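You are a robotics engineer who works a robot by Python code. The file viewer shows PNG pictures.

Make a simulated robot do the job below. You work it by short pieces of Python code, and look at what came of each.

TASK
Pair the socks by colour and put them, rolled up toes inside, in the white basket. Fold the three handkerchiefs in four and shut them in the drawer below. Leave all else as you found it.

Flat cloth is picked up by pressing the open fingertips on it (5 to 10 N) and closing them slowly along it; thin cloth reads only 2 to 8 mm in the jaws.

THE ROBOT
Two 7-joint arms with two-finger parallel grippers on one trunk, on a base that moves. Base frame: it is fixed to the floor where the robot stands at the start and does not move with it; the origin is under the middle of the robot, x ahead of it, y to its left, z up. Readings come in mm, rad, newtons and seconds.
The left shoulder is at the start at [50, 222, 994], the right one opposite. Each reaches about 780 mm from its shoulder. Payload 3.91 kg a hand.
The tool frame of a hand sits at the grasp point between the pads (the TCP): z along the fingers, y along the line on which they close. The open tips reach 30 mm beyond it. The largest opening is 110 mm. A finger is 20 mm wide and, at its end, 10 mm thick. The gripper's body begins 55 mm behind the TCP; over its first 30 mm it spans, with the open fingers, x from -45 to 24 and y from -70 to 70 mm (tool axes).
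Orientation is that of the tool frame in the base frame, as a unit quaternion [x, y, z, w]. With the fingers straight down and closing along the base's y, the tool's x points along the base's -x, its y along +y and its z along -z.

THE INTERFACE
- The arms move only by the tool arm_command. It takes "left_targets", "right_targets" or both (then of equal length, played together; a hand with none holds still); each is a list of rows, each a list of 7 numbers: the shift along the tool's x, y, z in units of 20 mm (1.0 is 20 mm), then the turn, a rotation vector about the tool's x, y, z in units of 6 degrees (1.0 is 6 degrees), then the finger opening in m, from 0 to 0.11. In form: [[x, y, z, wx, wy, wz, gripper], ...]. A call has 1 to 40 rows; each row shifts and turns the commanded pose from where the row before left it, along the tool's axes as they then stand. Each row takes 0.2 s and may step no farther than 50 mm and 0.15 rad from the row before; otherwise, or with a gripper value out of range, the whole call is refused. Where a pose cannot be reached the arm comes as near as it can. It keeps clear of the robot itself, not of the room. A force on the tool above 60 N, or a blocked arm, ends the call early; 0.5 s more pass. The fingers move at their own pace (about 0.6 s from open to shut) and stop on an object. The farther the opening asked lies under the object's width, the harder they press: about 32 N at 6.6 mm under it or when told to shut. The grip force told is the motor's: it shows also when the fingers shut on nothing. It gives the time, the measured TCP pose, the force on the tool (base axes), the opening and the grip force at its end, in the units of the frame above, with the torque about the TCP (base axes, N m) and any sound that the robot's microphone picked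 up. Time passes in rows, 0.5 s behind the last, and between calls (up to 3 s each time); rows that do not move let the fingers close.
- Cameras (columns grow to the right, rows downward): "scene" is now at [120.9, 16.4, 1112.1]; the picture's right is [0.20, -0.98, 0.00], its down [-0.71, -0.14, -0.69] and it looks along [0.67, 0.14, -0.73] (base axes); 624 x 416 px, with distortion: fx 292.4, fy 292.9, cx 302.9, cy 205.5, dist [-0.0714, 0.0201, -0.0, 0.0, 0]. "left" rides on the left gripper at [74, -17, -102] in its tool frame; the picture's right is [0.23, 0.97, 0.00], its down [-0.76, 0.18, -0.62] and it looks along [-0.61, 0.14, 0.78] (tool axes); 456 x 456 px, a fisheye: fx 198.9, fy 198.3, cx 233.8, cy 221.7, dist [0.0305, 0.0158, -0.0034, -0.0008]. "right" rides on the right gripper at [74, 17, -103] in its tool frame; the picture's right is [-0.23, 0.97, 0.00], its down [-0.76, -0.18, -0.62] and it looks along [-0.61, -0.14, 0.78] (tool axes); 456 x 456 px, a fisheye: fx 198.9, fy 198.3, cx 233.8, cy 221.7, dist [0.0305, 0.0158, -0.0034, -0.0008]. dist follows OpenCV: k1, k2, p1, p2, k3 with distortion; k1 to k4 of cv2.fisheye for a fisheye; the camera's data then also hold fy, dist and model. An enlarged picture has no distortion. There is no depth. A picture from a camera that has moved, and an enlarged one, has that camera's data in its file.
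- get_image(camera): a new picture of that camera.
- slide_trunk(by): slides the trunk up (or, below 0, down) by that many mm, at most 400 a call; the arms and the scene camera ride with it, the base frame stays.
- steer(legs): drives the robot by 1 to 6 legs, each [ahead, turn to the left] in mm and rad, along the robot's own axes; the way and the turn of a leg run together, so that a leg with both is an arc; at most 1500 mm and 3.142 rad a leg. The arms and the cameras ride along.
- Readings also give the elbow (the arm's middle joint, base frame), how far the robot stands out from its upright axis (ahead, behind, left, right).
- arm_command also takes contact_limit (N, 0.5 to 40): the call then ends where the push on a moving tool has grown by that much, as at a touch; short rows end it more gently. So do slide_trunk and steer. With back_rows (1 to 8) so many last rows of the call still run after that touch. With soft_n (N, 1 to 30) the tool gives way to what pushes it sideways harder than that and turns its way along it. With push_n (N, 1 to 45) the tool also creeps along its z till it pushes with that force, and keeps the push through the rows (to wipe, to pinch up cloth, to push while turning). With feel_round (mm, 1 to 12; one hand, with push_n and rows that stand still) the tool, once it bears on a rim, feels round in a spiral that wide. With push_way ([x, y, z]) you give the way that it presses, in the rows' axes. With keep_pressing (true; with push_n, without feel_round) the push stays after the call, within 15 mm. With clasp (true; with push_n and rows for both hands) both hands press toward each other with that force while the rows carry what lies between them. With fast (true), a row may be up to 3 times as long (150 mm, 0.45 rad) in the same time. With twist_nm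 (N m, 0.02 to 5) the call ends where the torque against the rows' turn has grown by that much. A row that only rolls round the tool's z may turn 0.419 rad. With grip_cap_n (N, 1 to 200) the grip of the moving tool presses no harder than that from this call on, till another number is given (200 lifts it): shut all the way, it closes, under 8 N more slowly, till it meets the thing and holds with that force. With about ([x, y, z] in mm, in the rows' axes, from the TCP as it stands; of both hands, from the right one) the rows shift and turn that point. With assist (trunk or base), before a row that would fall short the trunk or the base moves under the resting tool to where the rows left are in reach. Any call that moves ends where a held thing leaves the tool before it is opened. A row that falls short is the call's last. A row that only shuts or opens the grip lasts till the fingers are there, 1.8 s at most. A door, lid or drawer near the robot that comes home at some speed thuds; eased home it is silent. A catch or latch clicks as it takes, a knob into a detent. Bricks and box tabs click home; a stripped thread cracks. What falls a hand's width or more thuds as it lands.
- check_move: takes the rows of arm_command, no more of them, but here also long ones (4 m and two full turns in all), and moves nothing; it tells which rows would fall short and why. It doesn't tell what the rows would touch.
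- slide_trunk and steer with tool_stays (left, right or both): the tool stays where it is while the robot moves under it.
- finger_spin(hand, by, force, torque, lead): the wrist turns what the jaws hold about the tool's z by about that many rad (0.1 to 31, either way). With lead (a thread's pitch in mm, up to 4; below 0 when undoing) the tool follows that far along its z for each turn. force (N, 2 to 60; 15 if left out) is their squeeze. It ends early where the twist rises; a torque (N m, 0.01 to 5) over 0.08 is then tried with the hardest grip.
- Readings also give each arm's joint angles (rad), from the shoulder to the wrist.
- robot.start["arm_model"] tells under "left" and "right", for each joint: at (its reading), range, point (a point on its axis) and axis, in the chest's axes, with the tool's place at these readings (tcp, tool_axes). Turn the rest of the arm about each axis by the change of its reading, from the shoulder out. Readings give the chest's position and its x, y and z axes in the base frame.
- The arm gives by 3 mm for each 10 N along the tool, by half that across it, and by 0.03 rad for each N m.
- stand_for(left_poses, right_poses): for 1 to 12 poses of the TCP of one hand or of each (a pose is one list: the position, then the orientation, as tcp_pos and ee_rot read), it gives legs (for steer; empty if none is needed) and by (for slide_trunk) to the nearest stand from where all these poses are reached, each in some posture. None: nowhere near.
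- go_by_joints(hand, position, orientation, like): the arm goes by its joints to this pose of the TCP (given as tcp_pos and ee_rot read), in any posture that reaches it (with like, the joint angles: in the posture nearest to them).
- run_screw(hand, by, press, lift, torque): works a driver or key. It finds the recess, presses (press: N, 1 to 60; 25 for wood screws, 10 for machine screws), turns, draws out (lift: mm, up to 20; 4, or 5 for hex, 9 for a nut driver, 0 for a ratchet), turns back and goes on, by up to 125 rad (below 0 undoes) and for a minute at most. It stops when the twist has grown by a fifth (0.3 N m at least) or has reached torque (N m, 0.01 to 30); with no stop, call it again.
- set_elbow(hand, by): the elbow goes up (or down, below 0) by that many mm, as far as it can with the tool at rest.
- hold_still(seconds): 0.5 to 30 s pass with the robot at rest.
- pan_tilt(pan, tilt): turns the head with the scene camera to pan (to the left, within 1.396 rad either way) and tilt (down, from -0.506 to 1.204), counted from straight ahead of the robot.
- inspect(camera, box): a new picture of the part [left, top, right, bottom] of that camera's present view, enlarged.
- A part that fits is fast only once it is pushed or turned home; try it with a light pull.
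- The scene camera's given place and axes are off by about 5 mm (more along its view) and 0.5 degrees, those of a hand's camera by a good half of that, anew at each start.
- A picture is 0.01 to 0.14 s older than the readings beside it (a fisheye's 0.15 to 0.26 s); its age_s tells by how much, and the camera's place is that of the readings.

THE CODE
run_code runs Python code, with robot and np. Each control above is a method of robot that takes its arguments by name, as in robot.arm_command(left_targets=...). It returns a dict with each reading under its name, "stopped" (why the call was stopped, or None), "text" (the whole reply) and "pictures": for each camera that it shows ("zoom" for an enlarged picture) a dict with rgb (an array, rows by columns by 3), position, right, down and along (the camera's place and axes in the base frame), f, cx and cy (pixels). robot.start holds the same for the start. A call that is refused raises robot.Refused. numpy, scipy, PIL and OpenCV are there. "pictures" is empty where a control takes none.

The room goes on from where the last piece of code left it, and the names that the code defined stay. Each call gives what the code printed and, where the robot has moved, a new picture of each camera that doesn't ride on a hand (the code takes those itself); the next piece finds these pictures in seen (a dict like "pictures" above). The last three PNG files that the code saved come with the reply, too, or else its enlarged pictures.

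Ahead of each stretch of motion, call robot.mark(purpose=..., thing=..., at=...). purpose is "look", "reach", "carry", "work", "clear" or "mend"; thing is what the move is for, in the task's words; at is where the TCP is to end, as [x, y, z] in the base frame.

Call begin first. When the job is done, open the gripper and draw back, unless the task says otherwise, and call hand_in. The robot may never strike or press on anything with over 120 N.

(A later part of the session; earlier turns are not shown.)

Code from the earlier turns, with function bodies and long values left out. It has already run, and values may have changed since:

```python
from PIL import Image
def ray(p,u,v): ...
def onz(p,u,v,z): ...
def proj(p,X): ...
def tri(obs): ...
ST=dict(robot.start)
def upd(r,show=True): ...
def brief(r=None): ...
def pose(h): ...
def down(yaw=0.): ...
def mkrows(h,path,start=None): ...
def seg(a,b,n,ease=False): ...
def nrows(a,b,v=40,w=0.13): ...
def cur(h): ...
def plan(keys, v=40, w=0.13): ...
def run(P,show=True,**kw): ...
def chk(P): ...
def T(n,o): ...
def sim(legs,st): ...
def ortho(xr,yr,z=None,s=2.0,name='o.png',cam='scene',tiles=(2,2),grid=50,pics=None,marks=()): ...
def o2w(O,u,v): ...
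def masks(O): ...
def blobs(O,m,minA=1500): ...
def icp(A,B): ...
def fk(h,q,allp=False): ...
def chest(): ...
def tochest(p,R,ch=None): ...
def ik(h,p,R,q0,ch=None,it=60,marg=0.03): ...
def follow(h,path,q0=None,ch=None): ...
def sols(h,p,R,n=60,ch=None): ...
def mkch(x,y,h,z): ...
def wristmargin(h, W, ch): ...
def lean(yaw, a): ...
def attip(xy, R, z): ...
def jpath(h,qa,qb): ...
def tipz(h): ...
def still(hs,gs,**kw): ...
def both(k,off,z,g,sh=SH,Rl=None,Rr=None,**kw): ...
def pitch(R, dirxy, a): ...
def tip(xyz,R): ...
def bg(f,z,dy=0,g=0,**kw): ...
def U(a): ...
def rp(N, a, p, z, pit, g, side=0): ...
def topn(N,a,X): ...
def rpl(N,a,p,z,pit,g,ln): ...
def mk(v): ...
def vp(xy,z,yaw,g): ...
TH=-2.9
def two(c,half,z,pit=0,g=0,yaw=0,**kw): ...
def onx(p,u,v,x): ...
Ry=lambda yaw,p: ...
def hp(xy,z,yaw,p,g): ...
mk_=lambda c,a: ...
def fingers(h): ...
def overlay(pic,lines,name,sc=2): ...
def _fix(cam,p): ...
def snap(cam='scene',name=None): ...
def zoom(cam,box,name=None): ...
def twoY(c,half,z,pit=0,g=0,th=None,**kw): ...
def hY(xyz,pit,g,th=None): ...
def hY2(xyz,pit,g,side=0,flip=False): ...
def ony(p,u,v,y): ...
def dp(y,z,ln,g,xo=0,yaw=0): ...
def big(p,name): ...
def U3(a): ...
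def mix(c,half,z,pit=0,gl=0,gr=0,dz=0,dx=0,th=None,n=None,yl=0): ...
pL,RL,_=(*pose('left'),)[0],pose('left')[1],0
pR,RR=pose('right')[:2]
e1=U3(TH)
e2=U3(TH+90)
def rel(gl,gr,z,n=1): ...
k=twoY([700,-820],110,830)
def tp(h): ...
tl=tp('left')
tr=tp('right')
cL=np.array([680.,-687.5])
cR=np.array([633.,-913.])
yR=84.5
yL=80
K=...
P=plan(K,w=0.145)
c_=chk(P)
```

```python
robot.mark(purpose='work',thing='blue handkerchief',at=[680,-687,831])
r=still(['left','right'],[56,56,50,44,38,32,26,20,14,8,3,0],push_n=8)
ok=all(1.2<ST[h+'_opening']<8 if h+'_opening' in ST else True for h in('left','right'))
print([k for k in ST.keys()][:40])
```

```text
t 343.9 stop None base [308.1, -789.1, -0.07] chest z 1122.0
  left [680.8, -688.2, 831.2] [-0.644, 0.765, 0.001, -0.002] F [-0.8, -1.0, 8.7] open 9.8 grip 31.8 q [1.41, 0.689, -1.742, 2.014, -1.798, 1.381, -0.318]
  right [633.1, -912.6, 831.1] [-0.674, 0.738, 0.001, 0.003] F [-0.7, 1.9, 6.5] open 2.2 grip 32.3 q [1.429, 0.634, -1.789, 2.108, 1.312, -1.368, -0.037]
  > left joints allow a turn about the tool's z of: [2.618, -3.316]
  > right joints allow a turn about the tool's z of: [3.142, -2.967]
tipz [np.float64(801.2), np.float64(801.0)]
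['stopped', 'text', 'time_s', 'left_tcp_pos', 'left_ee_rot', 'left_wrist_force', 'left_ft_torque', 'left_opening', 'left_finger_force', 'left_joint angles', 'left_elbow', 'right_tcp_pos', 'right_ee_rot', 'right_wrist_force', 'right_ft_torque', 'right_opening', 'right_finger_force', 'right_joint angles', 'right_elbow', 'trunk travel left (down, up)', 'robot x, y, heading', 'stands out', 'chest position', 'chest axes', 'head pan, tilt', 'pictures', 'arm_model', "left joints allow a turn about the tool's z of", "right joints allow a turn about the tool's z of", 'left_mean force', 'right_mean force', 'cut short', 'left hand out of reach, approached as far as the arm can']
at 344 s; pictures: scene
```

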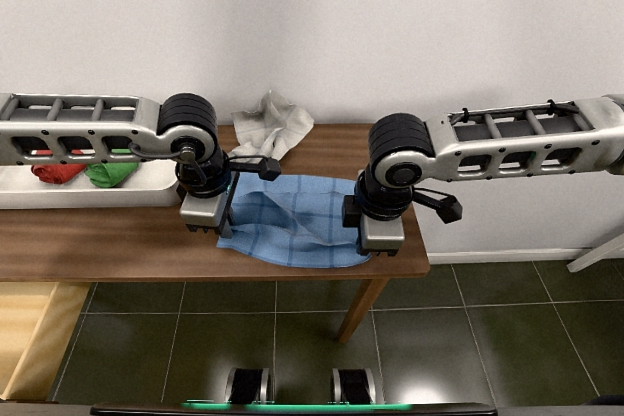

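```python
z2=zoom('left',[160,120,320,280],'z2.png')
z1=zoom('scene',[195,160,375,280],'z1.png')
```

```text
at 344 s; pictures: z2.png, z1.png
```

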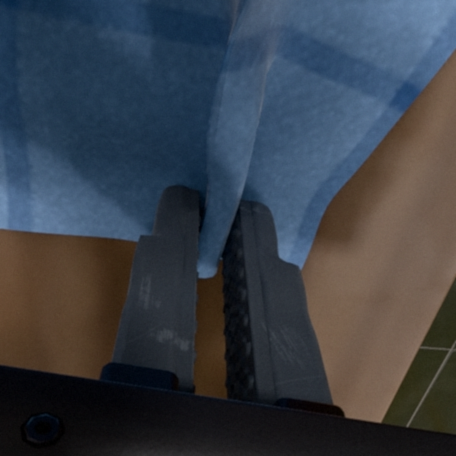

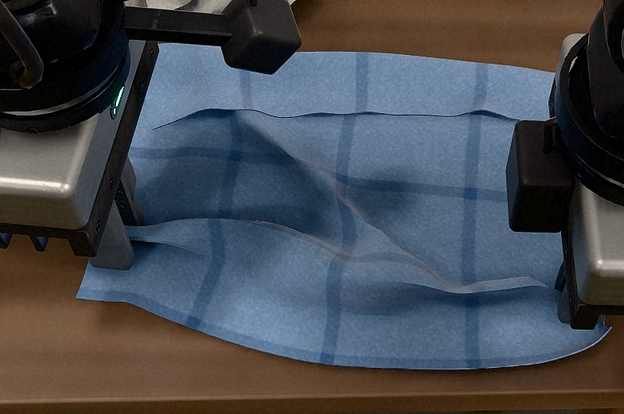

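```python
tl=tp('left'); tr=tp('right')
P=plan([dict(left=vp(tl[:2],806,yL,0),right=vp(tr[:2],806,yR,0),n=2)])
r=run(P)
if ST['left_opening']<5 and ST['left_opening']>1:
    K=[twoY([672,-803],112,860,th=-9),twoY([700,-815],114,960,th=-5),twoY([705,-820],115,1045)]
    P=plan(K); c_=chk(P)
    if 'every row' in c_['text']:
        robot.mark(purpose='work',thing='blue handkerchief',at=[711,-705,1075])
        r=run(P)
        pl=snap('left','l1.png'); pr=snap('right','r1.png')
```

```text
t 344.6 stop None base [308.1, -789.1, -0.07] chest z 1121.8
  left [680.9, -687.9, 832.4] [-0.641, 0.768, 0.002, -0.002] F [-0.6, -0.4, 0.0] open 9.8 grip 31.0 q [1.414, 0.691, -1.74, 2.018, -1.796, 1.384, -0.325]
  right [633.2, -912.7, 832.4] [-0.671, 0.741, 0.001, -0.004] F [-0.4, 0.0, -1.1] open 2.2 grip 32.1 q [1.433, 0.628, -1.785, 2.103, 1.328, -1.381, -0.03]
  > left joints allow a turn about the tool's z of: [2.618, -3.316]
  > right joints allow a turn about the tool's z of: [3.142, -2.967]
at 345 s; pictures: scene
```

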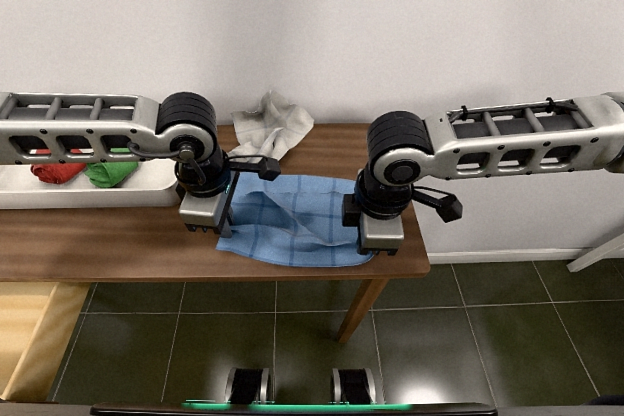

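```python
K=[twoY([672,-803],112,860,th=-9),twoY([700,-815],113,960,th=-5),twoY([705,-820],114,1045)]
P=plan(K); c_=chk(P)
if 'every row' in c_['text']:
    robot.mark(purpose='work',thing='blue handkerchief',at=[711,-705,1075])
    r=run(P)
    pl=snap('left','l1.png'); pr=snap('right','r1.png')
```

```text
CHECK 8 every row is in reach
t 346.8 stop None base [308.1, -789.1, -0.07] chest z 1121.5
  left [708.5, -706.9, 1075.4] [-0.688, 0.725, -0.001, 0.004] F [-0.7, -2.0, -2.0] open 9.8 grip 31.0 q [1.848, 0.588, -1.424, 1.827, -1.272, 1.798, -0.265]
  right [697.9, -933.4, 1075.5] [-0.688, 0.726, 0.001, 0.002] F [0.4, 0.6, -0.3] open 2.2 grip 32.3 q [1.854, 0.616, -1.436, 1.817, 1.873, -1.794, -0.335]
  > left joints allow a turn about the tool's z of: [2.793, -3.84]
  > right joints allow a turn about the tool's z of: [3.84, -2.618]
at 347 s; pictures: scene, l1.png, r1.png
```

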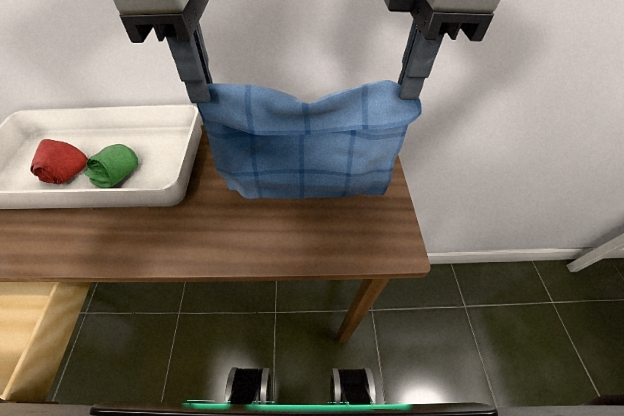

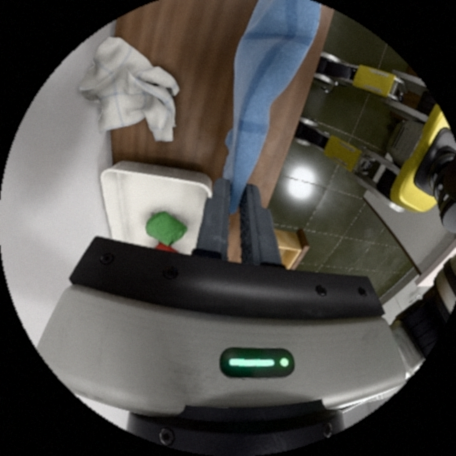

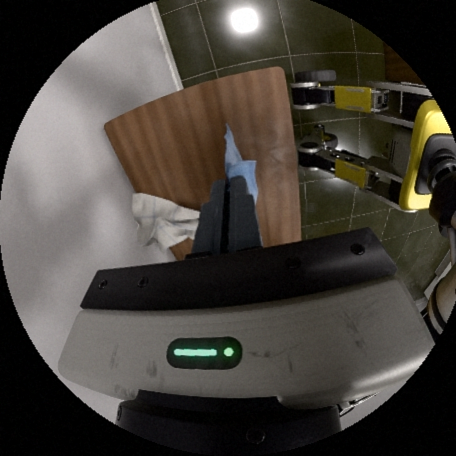

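```python
z1=zoom('scene',[190,65,430,225],'z1.png')
z2=zoom('left',[170,60,320,210],'z2.png')
z3=zoom('right',[190,110,280,200],'z3.png')
```

```text
at 349 s; pictures: z1.png, z2.png, z3.png
```

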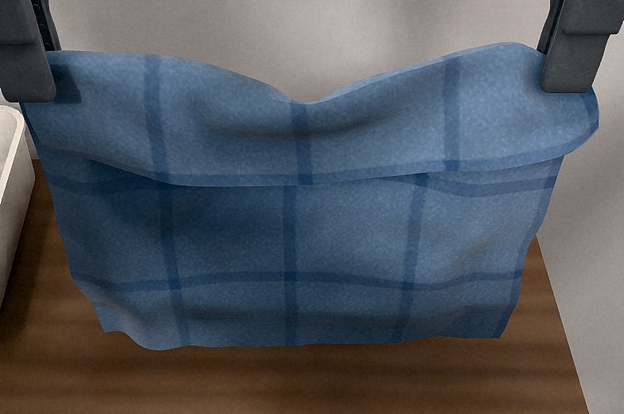

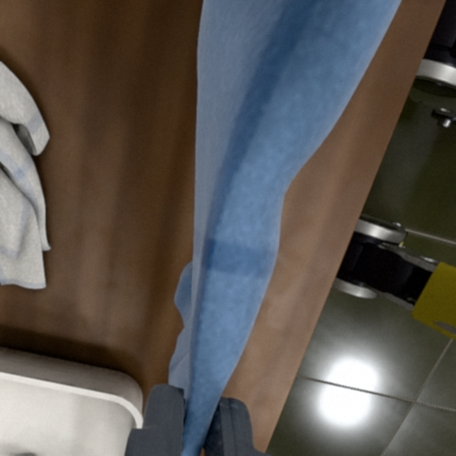

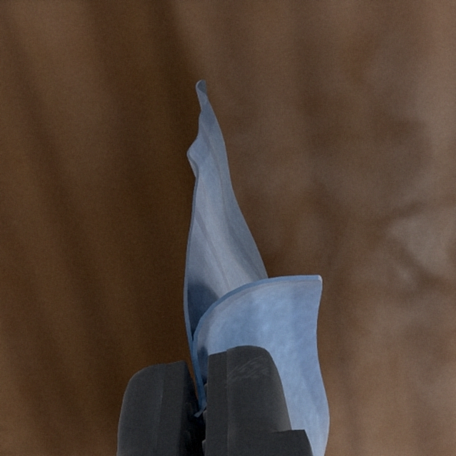

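```python
T('BR',[(z1,500,338),(z3,200,82)])
for uv in [(105,331),(150,350),(290,346),(500,338),(290,280),(80,283),(520,275),(60,186),(550,182),(305,185)]:
    print(uv,np.round(onx(z1,*uv,700),0))
```

```text
BR [ 700. -952.  853.] [array([-0.4, -0.3]), array([ 0.3, -1. ])]
(105, 331) [ 700. -707.  882.]
(150, 350) [ 700. -730.  861.]
(290, 346) [ 700. -817.  857.]
(500, 338) [ 700. -952.  854.]
(290, 280) [ 700. -817.  919.]
(80, 283) [ 700. -702.  925.]
(520, 275) [ 700. -950.  913.]
(60, 186) [ 700. -708.  993.]
(550, 182) [ 700. -947.  982.]
(305, 185) [ 700. -825.  987.]
at 349 s; pictures: none, as the robot has not moved
```

```python
H=114
K=[twoY([780,-824],H,1020),twoY([800,-825],H,1002,n=2),twoY([786,-824],H,978,n=1),twoY([715,-821],H,915),twoY([652,-818],H,868),twoY([627,-817],H,846),twoY([630,-817],H,822,n=1),twoY([638,-817],H,804,n=2)]
P=plan(K,v=32); c_=chk(P)
if 'every row' in c_['text']:
    robot.mark(purpose='work',thing='blue handkerchief',at=[644,-703,834])
    r=run(P)
    o=ortho((540,880),(-1010,-630),z=802,s=2.4,name='o.png',grid=50)
    pl=snap('left','l1.png'); pr=snap('right','r1.png')
```

```text
CHECK 17 every row is in reach
t 352.3 stop None base [308.1, -789.1, -0.07] chest z 1122.3
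  left [643.7, -702.9, 833.6] [-0.692, 0.722, 0.001, -0.003] F [-1.3, -0.7, 0.1] open 9.8 grip 31.6 q [1.396, 0.663, -1.747, 2.131, -1.838, 1.403, -0.044]
  right [633.3, -932.4, 833.2] [-0.691, 0.723, -0.001, -0.003] F [-0.3, -0.3, 1.1] open 2.2 grip 31.8 q [1.408, 0.702, -1.759, 2.129, 1.307, -1.396, -0.133]
  > left joints allow a turn about the tool's z of: [2.967, -3.142]
  > right joints allow a turn about the tool's z of: [3.142, -2.793]
at 352 s; pictures: scene, o.png, l1.png, r1.png
```

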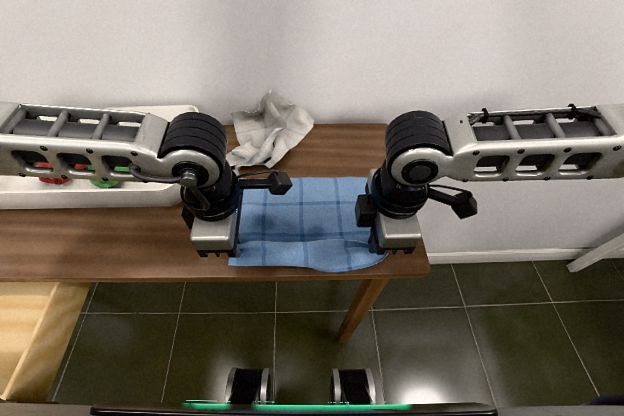

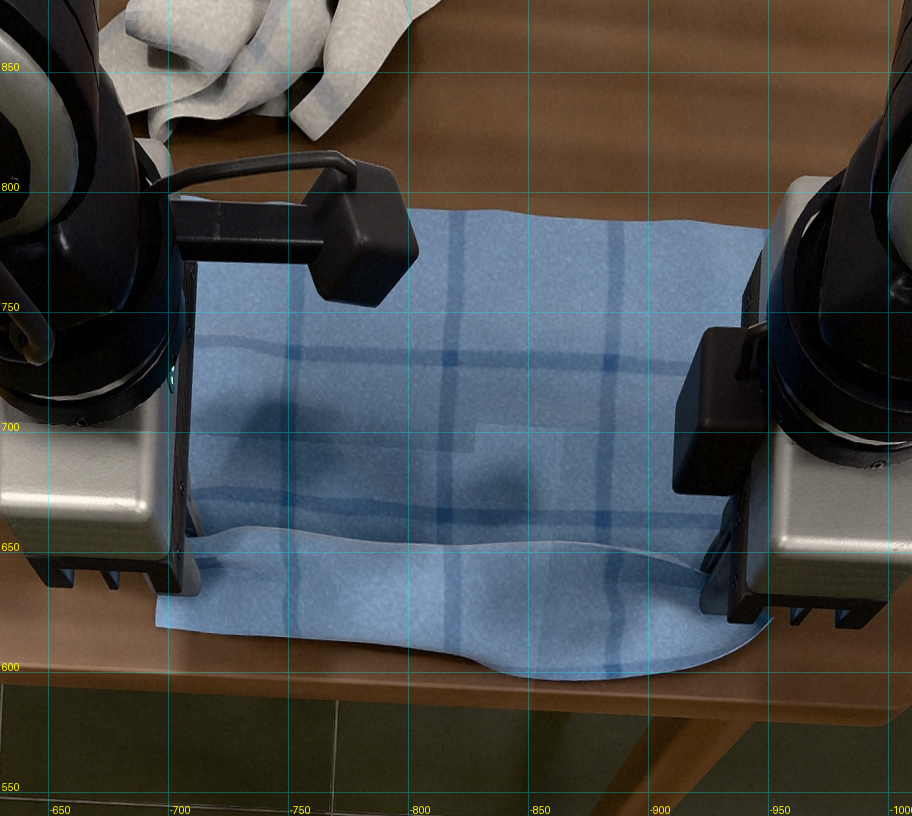

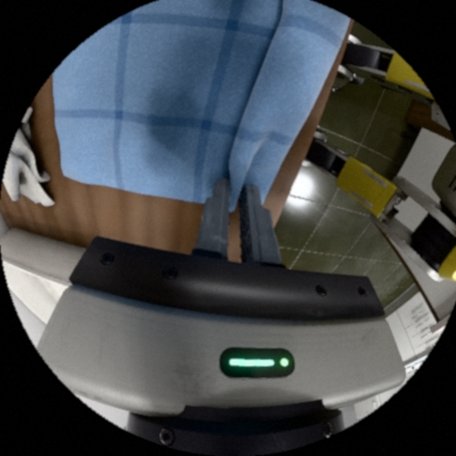

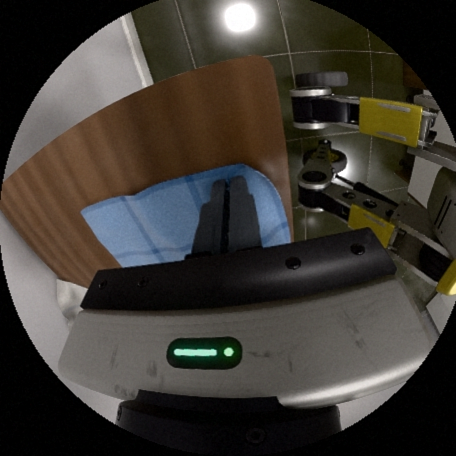

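```python
tl=tp('left'); tr=tp('right'); Y=TH+90
def rel(g,z,n=1,extra=0):
    a=tl-e1*(max(g,10)-10)/2-e1*extra; b=tr-e1*(g-2)/2-e1*extra
    return dict(left=vp(a[:2],z,Y,g if g>3 else 0),right=vp(b[:2],z,Y,g if g>3 else 0),n=n)
P=plan([rel(2,801.2,1),rel(16,801.2),rel(58,801.3,4)])
robot.mark(purpose='work',thing='blue handkerchief',at=[620,-702,831])
r=run(P)
o=ortho((540,880),(-1010,-630),z=802,s=2.4,name='o.png',grid=50)
pl=snap('left','l1.png'); pr=snap('right','r1.png')
```

```text
t 353.9 stop None base [308.1, -789.1, -0.07] chest z 1120.7
  left [620.1, -702.2, 831.3] [-0.688, 0.725, -0.001, 0.002] F [-0.4, -0.1, -1.0] open 57.5 grip 0.1 q [1.382, 0.667, -1.763, 2.217, -1.883, 1.421, 0.035]
  right [605.1, -931.5, 831.1] [-0.688, 0.726, -0.001, 0.002] F [2.0, 0.7, 0.6] open 58.0 grip 0.4 q [1.408, 0.724, -1.794, 2.238, 1.262, -1.389, -0.031]
  > left joints allow a turn about the tool's z of: [3.142, -3.142]
  > right joints allow a turn about the tool's z of: [3.142, -2.967]
at 355 s; pictures: scene, o.png, l1.png, r1.png
```

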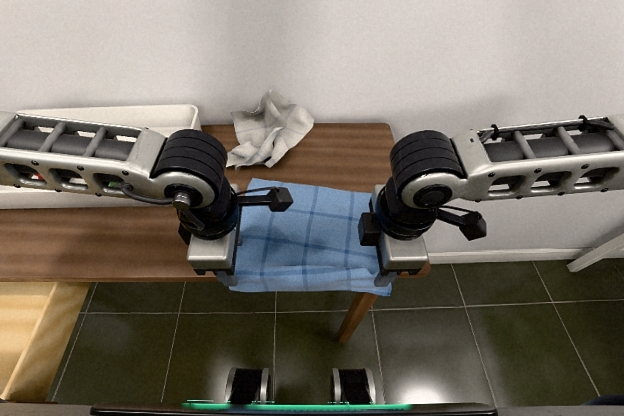

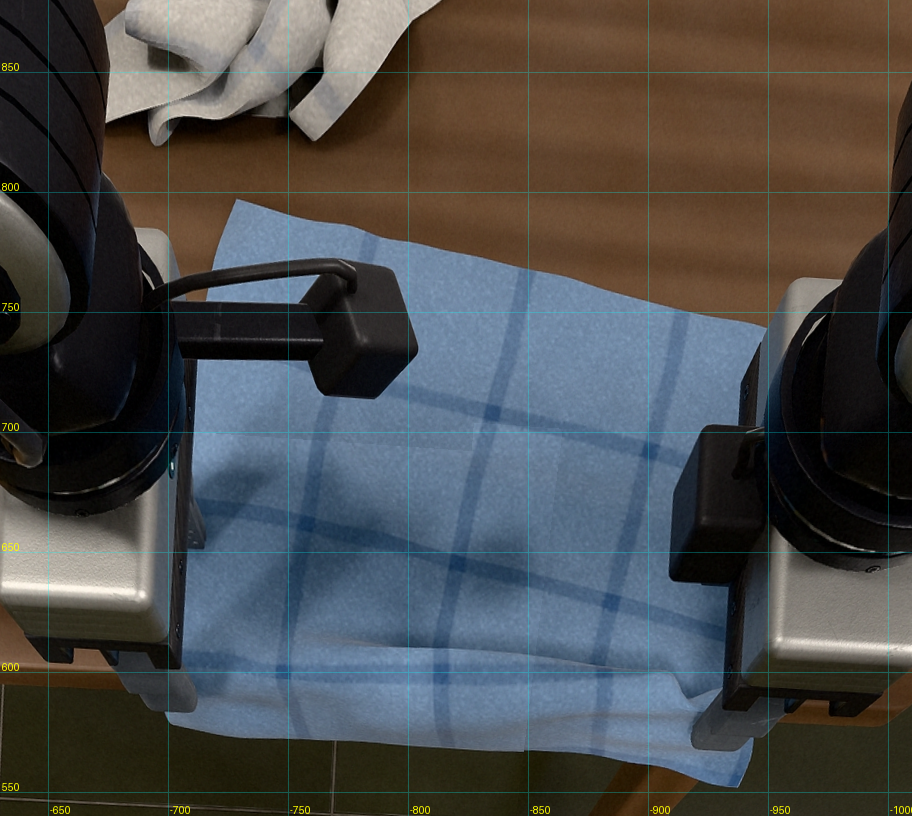

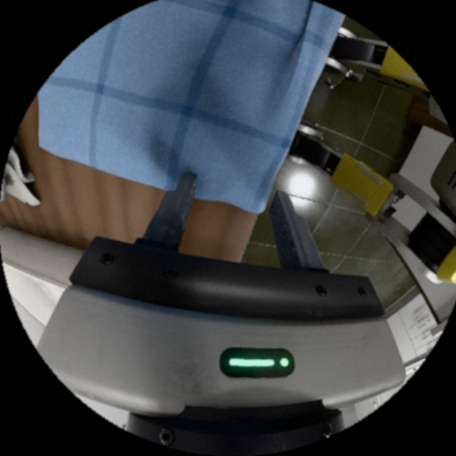

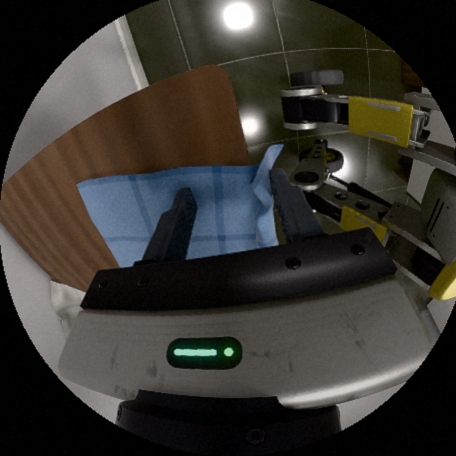

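```python
z3=zoom('right',[215,120,325,250],'z3.png')
z1=zoom('scene',[320,235,420,305],'z1.png')
z2=zoom('left',[150,100,330,260],'z2.png')
```

```text
at 355 s; pictures: z3.png, z1.png, z2.png
```

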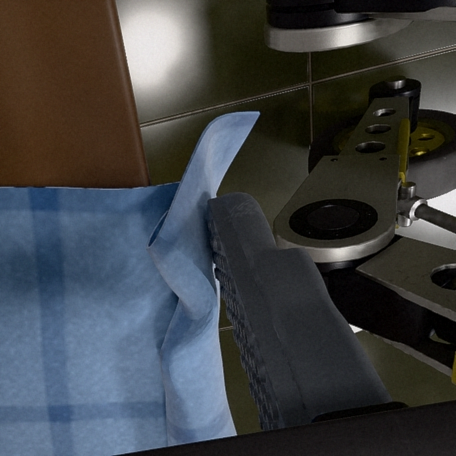

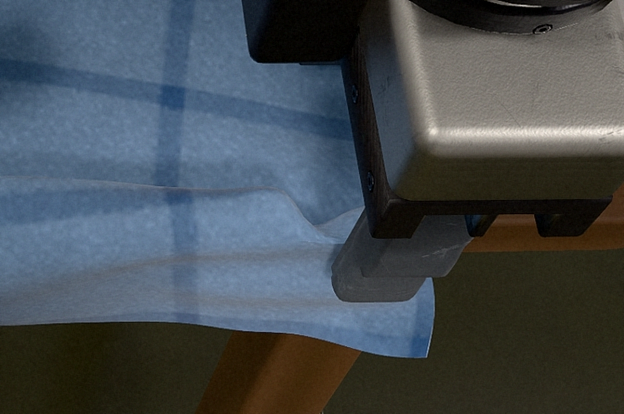

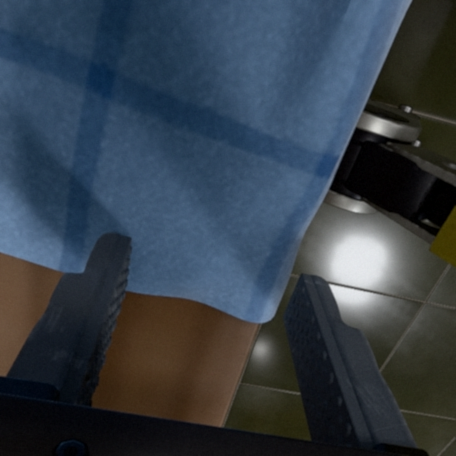

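```python
tl=tp('left'); tr=tp('right')
zl=tl[2]; zr_=tr[2]
def kk(g,dx,n): 
    b=tr-e1*(g-58)/2+e1*dx
    return dict(left=vp(tl[:2],zl,Y,58),right=vp(b[:2],zr_,Y,g),n=n)
P=plan([kk(58,0,3),kk(104,0,4),kk(104,45,5)])
robot.mark(purpose='mend',thing='blue handkerchief',at=[627,-932,831])
r=run(P,push_n=5)
o=ortho((540,880),(-1010,-630),z=802,s=2.4,name='o.png',grid=50)
pl=snap('left','l1.png'); pr=snap('right','r1.png')
```

```text
t 357.9 stop None base [308.1, -789.2, -0.07] chest z 1120.7
  left [619.7, -702.5, 830.9] [-0.689, 0.725, -0.003, 0.004] F [0.4, 0.5, 2.9] open 57.7 grip 1.0 q [1.381, 0.665, -1.763, 2.217, -1.888, 1.421, 0.038]
  right [626.4, -931.8, 830.5] [-0.69, 0.724, -0.004, 0.004] F [-1.3, 1.2, 4.1] open 103.5 grip 0.0 q [1.408, 0.71, -1.773, 2.161, 1.283, -1.386, -0.103]
  > left joints allow a turn about the tool's z of: [3.142, -3.316]
  > right joints allow a turn about the tool's z of: [3.142, -2.967]
at 360 s; pictures: scene, o.png, l1.png, r1.png
```

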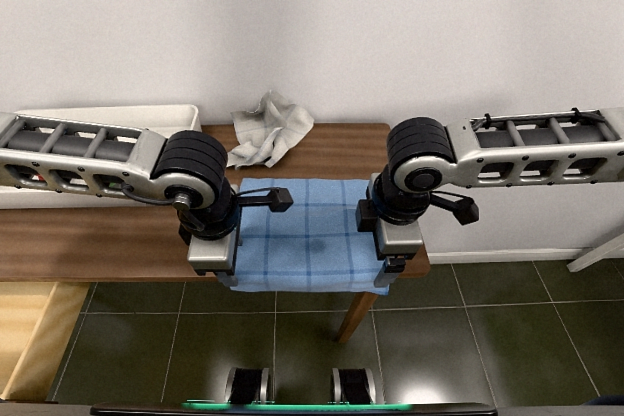

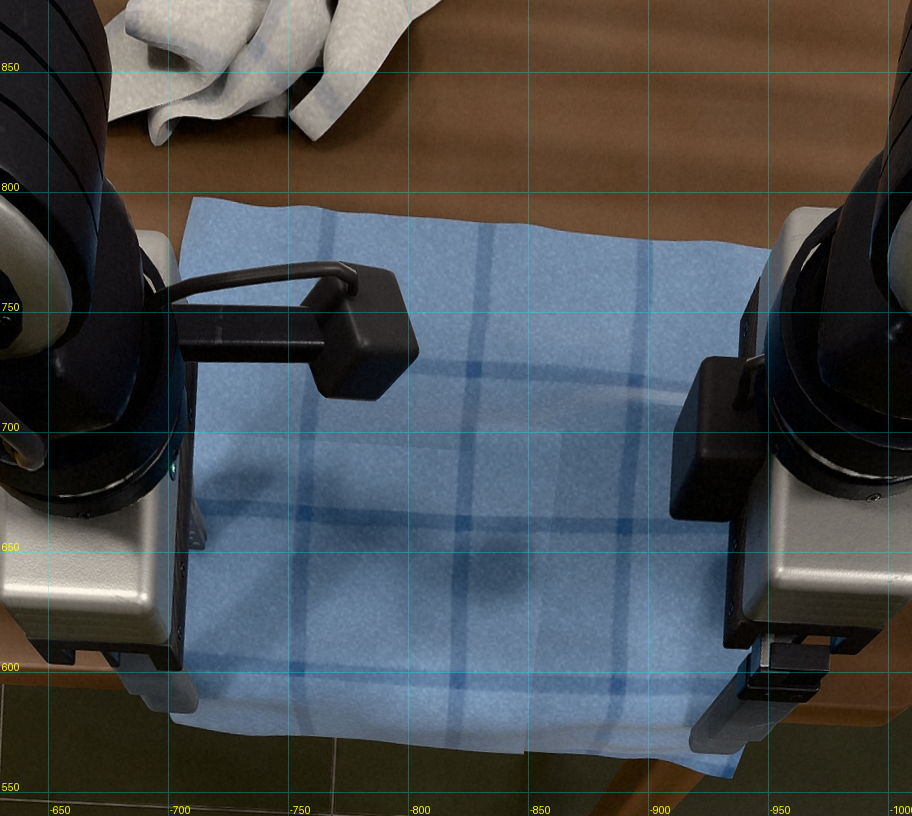

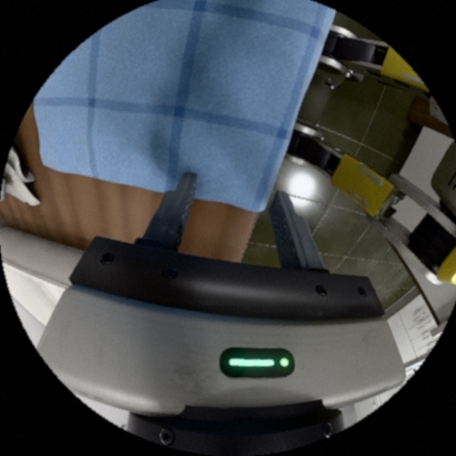

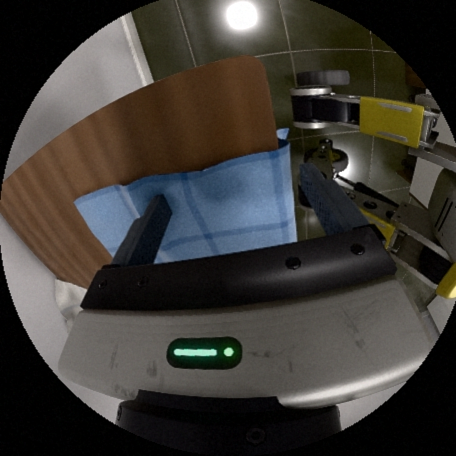

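```python
z2=zoom('left',[120,130,280,260],'z2.png')
z3=zoom('right',[130,120,290,260],'z3.png')
oL=ortho((590,810),(-790,-660),z=801.5,s=3,name='oL.png',pics=[pl],grid=20)
oR=ortho((590,810),(-990,-860),z=801.5,s=3,name='oR.png',pics=[pr],grid=20)
a=Image.open('oL.png');b=Image.open('oR.png'); im=Image.new('RGB',(a.width+b.width,a.height)); im.paste(a,(0,0)); im.paste(b,(a.width,0)); im.save('o.png')
```

```text
at 360 s; pictures: oL.png, oR.png, o.png
```

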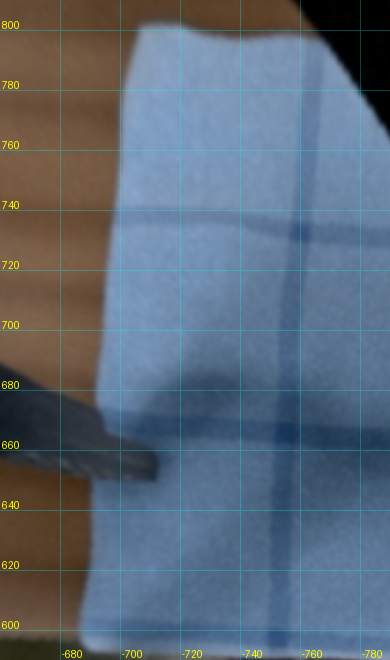

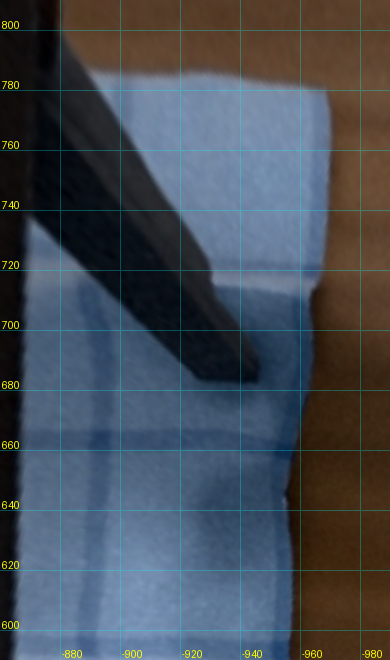

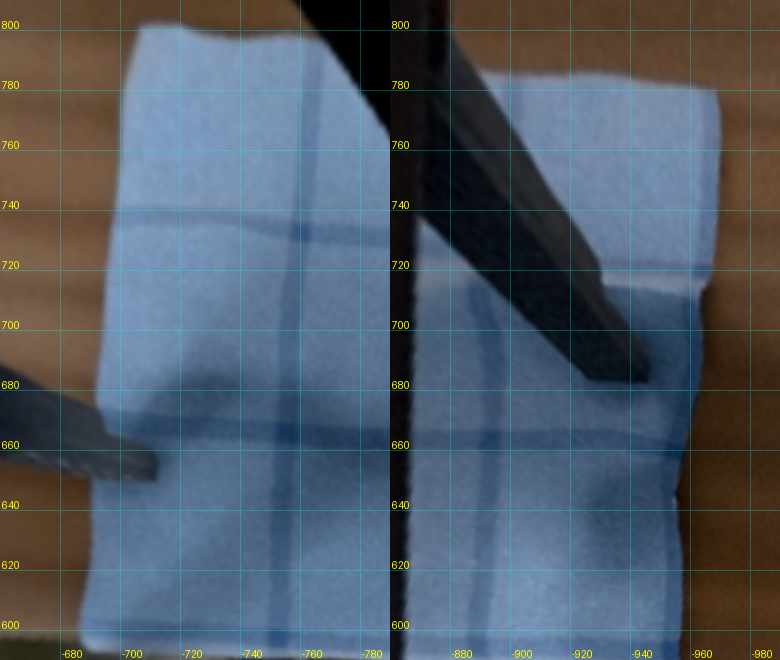

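```python
tl=tp('left'); tr=tp('right')
cL=np.array([667.,-705.5]); cR=np.array([659.5,-941.5])
K=[dict(left=vp(tl[:2]+[4,0],812,Y,58),right=vp(tr[:2],tr[2],Y,104),n=1),
   dict(left=vp(cL-[4,0],812,Y,58),right=vp(tr[:2],tr[2],Y,104),n=1),
   dict(left=vp(cL,802.5,Y,58),right=vp(tr[:2],tr[2],Y,104),n=1),
   dict(left=vp(cL,801.5,Y,58),right=vp(tr[:2]+[2,0],812,Y,100),n=1),
   dict(left=vp(cL,801.5,Y,58),right=vp(cR,812,Y,58),n=2),
   dict(left=vp(cL,801.5,Y,58),right=vp(cR,802.5,Y,58),n=2)]
P=plan(K,v=48)
robot.mark(purpose='reach',thing='blue handkerchief',at=[667,-705,832])
r=run(P)
pl=snap('left','l1.png'); pr=snap('right','r1.png')
```

```text
t 361.6 stop None base [308.1, -789.2, -0.07] chest z 1120.9
  left [667.1, -705.8, 831.4] [-0.689, 0.725, 0.001, -0.001] F [-2.4, 1.4, 4.4] open 57.5 grip 0.0 q [1.393, 0.641, -1.726, 2.04, -1.815, 1.407, -0.122]
  right [660.5, -942.2, 831.3] [-0.69, 0.724, 0.003, -0.001] F [1.1, -1.1, 3.1] open 57.5 grip 0.4 q [1.414, 0.71, -1.744, 2.033, 1.344, -1.379, -0.237]
  > left joints allow a turn about the tool's z of: [2.793, -3.142]
  > right joints allow a turn about the tool's z of: [3.316, -2.793]
at 362 s; pictures: scene, l1.png, r1.png
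```

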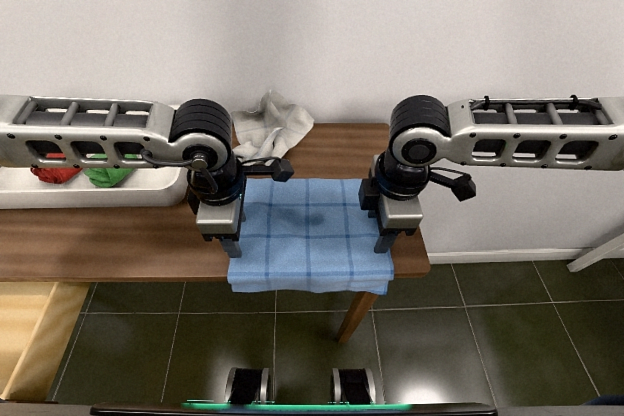

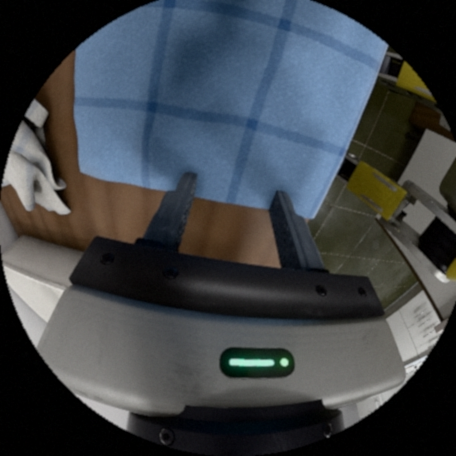

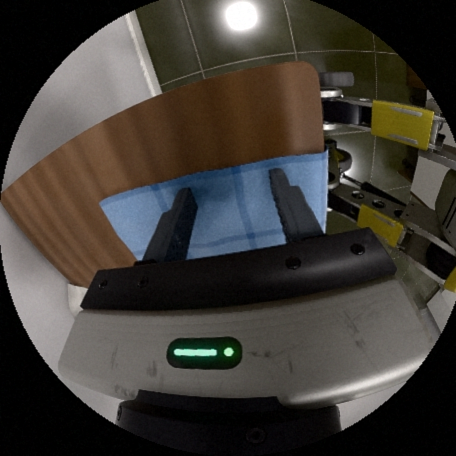

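```python
robot.mark(purpose='work',thing='blue handkerchief',at=[667,-705,831])
r=still(['left','right'],[58,58,52,46,40,34,28,22,16,10,5,0],push_n=8)
if all(1.2<ST[h+'_opening']<11 for h in('left','right')):
    K=[twoY([660,-823],116,830,th=-2),twoY([640,-820],115,895),twoY([612,-817],116,942)]
    P=plan(K); c_=chk(P)
    if 'every row' in c_['text']:
        robot.mark(purpose='work',thing='blue handkerchief',at=[618,-701,972])
        r=run(P)
        pl=snap('left','l1.png'); pr=snap('right','r1.png')
        z1=zoom('scene',[190,130,430,300],'z1.png')
```

```text
t 366.6 stop None base [308.1, -789.1, -0.07] chest z 1120.8
  left [668.3, -705.6, 831.2] [-0.689, 0.725, 0.001, -0.003] F [-0.7, 0.0, 8.8] open 2.2 grip 14.0 q [1.391, 0.642, -1.723, 2.035, -1.812, 1.403, -0.131]
  right [661.3, -941.9, 831.1] [-0.689, 0.725, 0.001, -0.001] F [1.6, 0.4, 8.9] open 2.1 grip 31.9 q [1.412, 0.707, -1.742, 2.03, 1.34, -1.382, -0.236]
  > left joints allow a turn about the tool's z of: [2.793, -3.316]
  > right joints allow a turn about the tool's z of: [3.316, -2.793]
tipz [np.float64(801.2), np.float64(801.1)]
CHECK 5 every row is in reach
t 368.2 stop None base [308.1, -789.1, -0.07] chest z 1120.9
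  left [617.2, -700.8, 968.2] [-0.689, 0.725, 0.001, -0.001] F [-0.6, -0.7, -0.7] open 2.2 grip 13.3 q [1.655, 0.688, -1.508, 2.281, -1.443, 1.618, 0.045]
  right [606.1, -933.0, 969.6] [-0.689, 0.725, 0.003, -0.003] F [1.1, 0.8, -1.3] open 2.1 grip 32.0 q [1.681, 0.754, -1.531, 2.283, 1.716, -1.604, -0.054]
  > left joints allow a turn about the tool's z of: [2.967, -2.967]
  > right joints allow a turn about the tool's z of: [3.142, -2.967]
at 369 s; pictures: scene, l1.png, r1.png, z1.png
```

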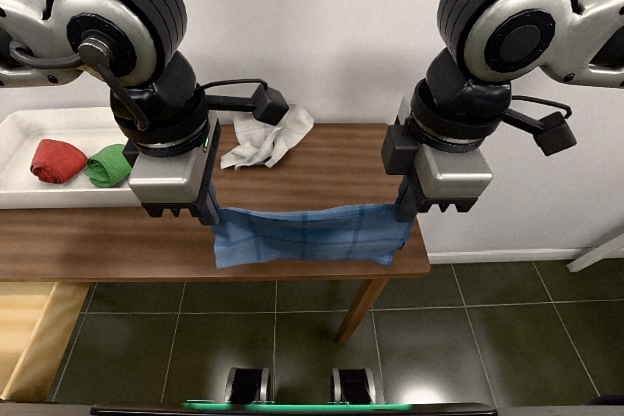

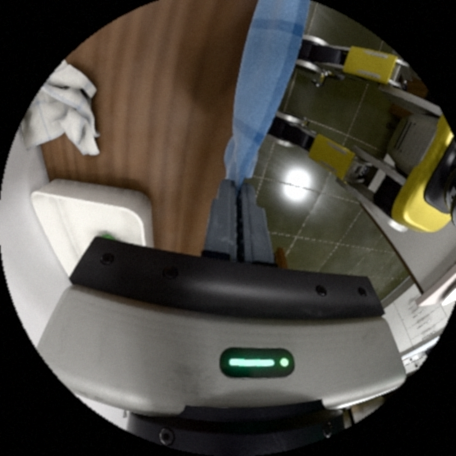

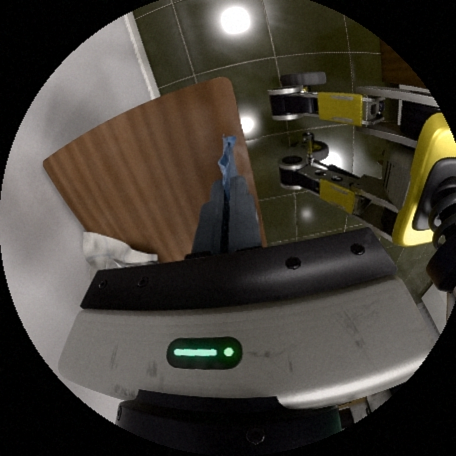

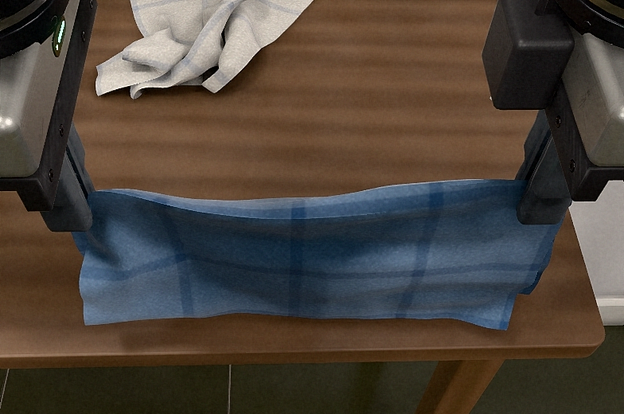

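```python
z3=zoom('right',[190,120,266,196],'z3.png')
z2=zoom('left',[195,115,275,195],'z2.png')
```

```text
at 371 s; pictures: z3.png, z2.png
```

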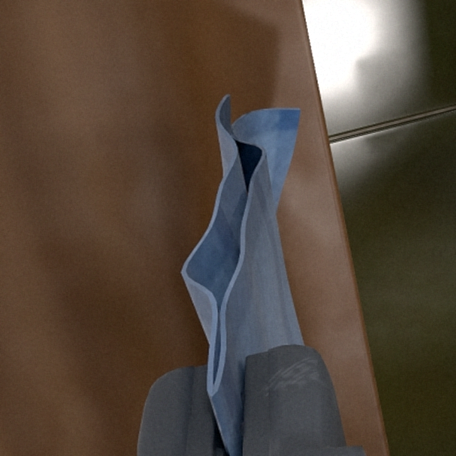

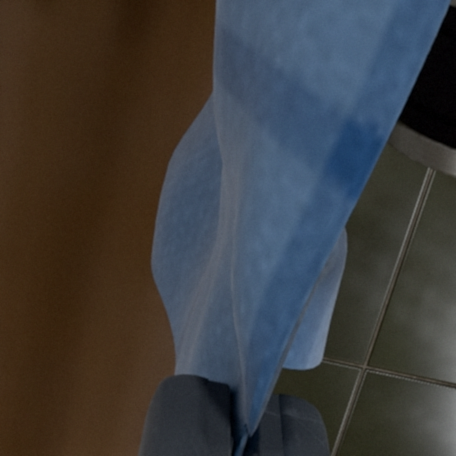

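```python
H=117.5
K=[twoY([585,-815],H,925,-8),twoY([576,-815],H,888,-12),twoY([625,-817],H,872,-18),twoY([690,-820],H,842,-28),twoY([730,-822],H,818,-35),
   twoY([734,-822],H,813,-35,0,n=1),twoY([734,-822],H,813,-35,8,n=1),twoY([738,-822],H,815,-35,22,n=2),twoY([756,-823],H,842,-30,26)]
P=plan(K); c_=chk(P)
if 'every row' in c_['text']:
    robot.mark(purpose='work',thing='blue handkerchief',at=[775,-706,868])
    r=run(P)
    o=ortho((560,880),(-1010,-630),z=803,s=2.4,name='o.png',grid=50)
    pl=snap('left','l1.png'); pr=snap('right','r1.png')
```

```text
CHECK 14 every row is in reach
t 374.9 stop None base [308.1, -789.1, -0.07] chest z 1120.9
  left [777.1, -707.2, 867.5] [-0.664, 0.701, 0.19, -0.179] F [-0.2, 0.7, 1.4] open 26.0 grip 0.0 q [1.414, 0.305, -1.604, 1.045, -1.297, 1.81, -0.789]
  right [765.4, -941.8, 867.4] [-0.665, 0.7, 0.188, -0.179] F [-0.2, 0.3, 0.6] open 26.3 grip 0.1 q [1.429, 0.307, -1.63, 1.023, 1.848, -1.815, -0.85]
  > left joints allow a turn about the tool's z of: [2.094, -3.84]
  > right joints allow a turn about the tool's z of: [4.014, -2.094]
at 375 s; pictures: scene, o.png, l1.png, r1.png
```

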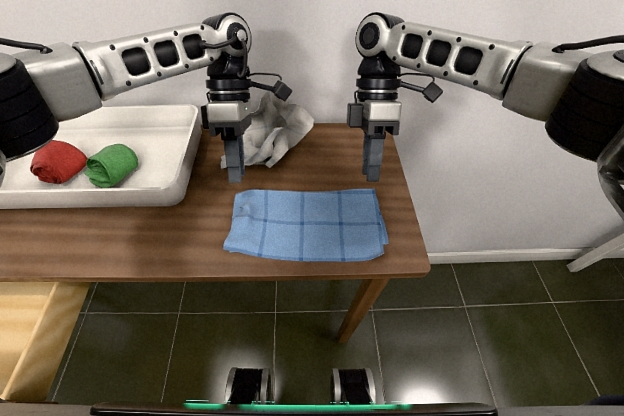

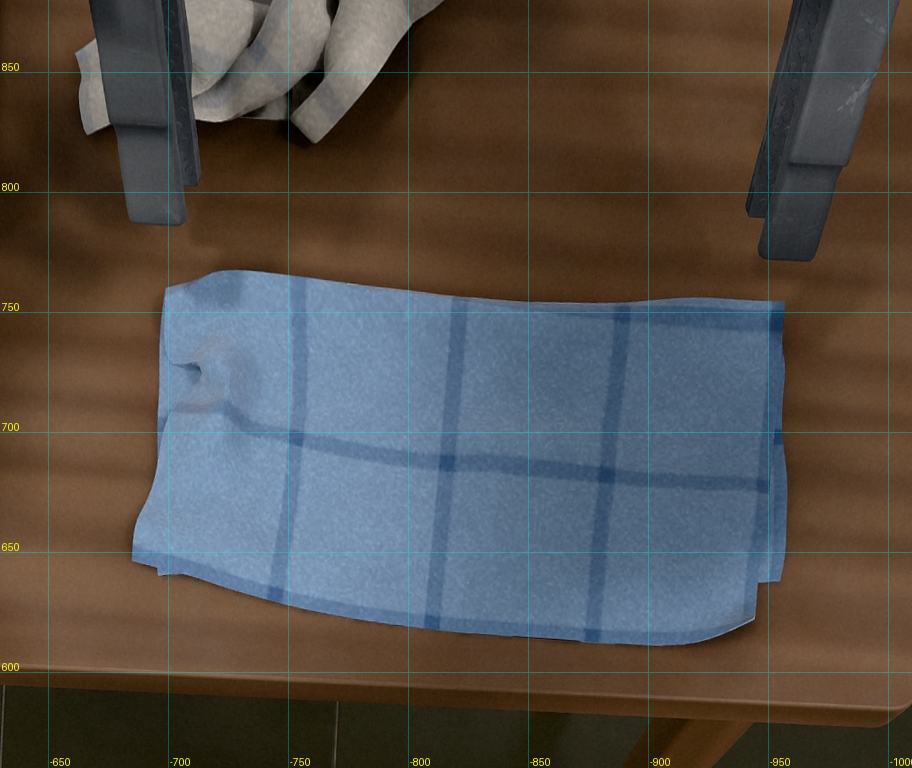

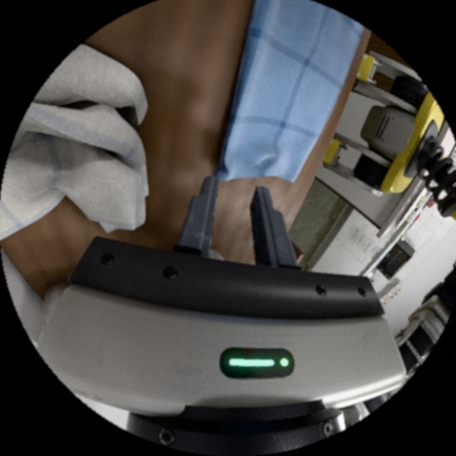

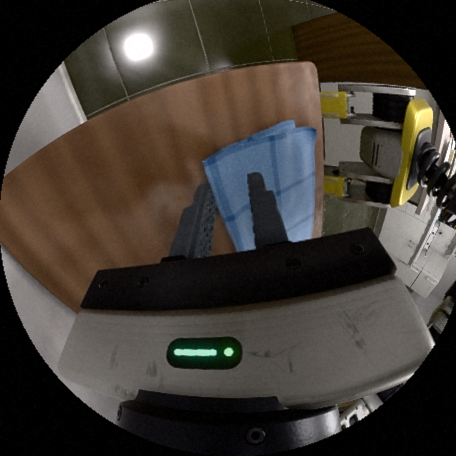

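```python
z1=zoom('scene',[215,180,320,265],'z1.png')
z2=zoom('left',[205,95,325,205],'z2.png')
z3=zoom('right',[195,105,325,215],'z3.png')
```

```text
at 375 s; pictures: z1.png, z2.png, z3.png
```

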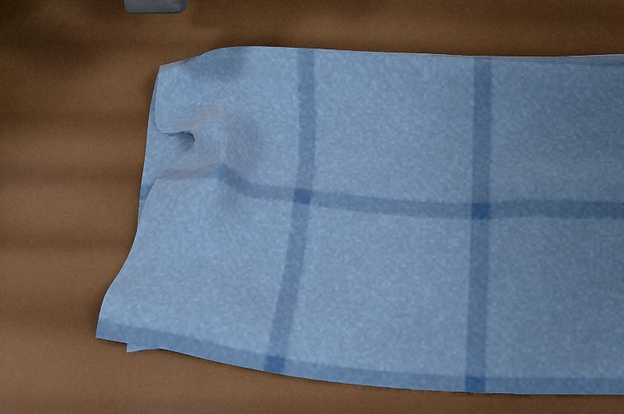

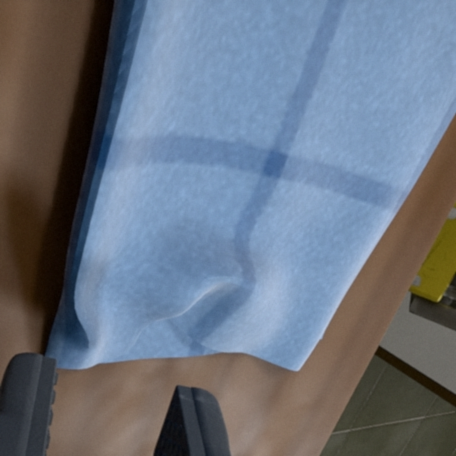

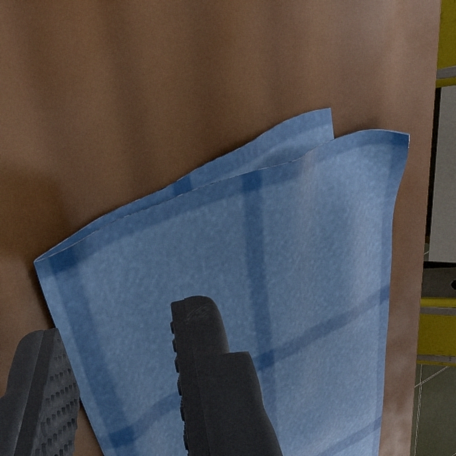

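```python
cC=np.array([688.,-819.])
K=[dict(left=(tip([745,-735,868],pitch(down(55),e1[:2],-15)),pitch(down(55),e1[:2],-15),40),right=(tip([765,-985,875],pitch(down(80),e1[:2],-15)),pitch(down(80),e1[:2],-15),30)),
   dict(left=vp(cC+[5,12],845,5,66),right=vp([745,-1030],900,70,40)),
   dict(left=vp(cC,818,-5,66),right=vp([745,-1030],900,70,40),n=1),
   dict(left=vp(cC,804,-5,66),right=vp([745,-1030],900,70,40),n=2)]
P=plan(K,w=0.145); c_=chk(P)
if 'every row' in c_['text']:
    robot.mark(purpose='reach',thing='blue handkerchief',at=[688,-819,834])
    r=run(P)
    pl=snap('left','l1.png')
    z1=zoom('scene',[205,150,405,283],'z1.png')
```

```text
CHECK 15 every row is in reach
Traceback (most recent call last):
  File "code156", line 9, in <module>
    r=run(P)
  File "code5", line 52, in run
    r=robot.arm_command(**a,**kw); upd(r,show and i+40>=n)
Refused: row 13 steps farther than a row can; nothing moved
at 375 s; pictures: scene
```

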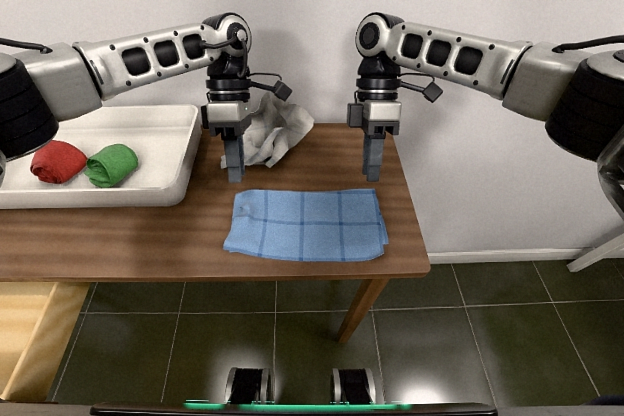

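```python
K[2]['n']=2
P=plan(K,w=0.145)
robot.mark(purpose='reach',thing='blue handkerchief',at=[688,-819,834])
r=run(P)
pl=snap('left','l1.png')
z1=zoom('scene',[205,150,405,283],'z1.png')
```

```text
t 378.4 stop None base [308.1, -789.1, -0.07] chest z 1121.6
  left [688.5, -819.1, 833.1] [0.043, 0.999, 0.002, 0.001] F [-0.7, -0.7, 0.5] open 66.1 grip 0.0 q [1.4, 0.248, -1.703, 1.71, -1.763, 1.426, -1.67]
  right [744.2, -1029.6, 930.0] [-0.574, 0.819, 0.0, 0.002] F [-0.3, 1.5, -0.2] open 40.3 grip 0.1 q [1.604, 0.84, -1.618, 1.77, 1.587, -1.539, -0.361]
  > left joints allow a turn about the tool's z of: [1.222, -4.887]
  > right joints allow a turn about the tool's z of: [3.316, -2.618]
at 378 s; pictures: scene, l1.png, z1.png
```

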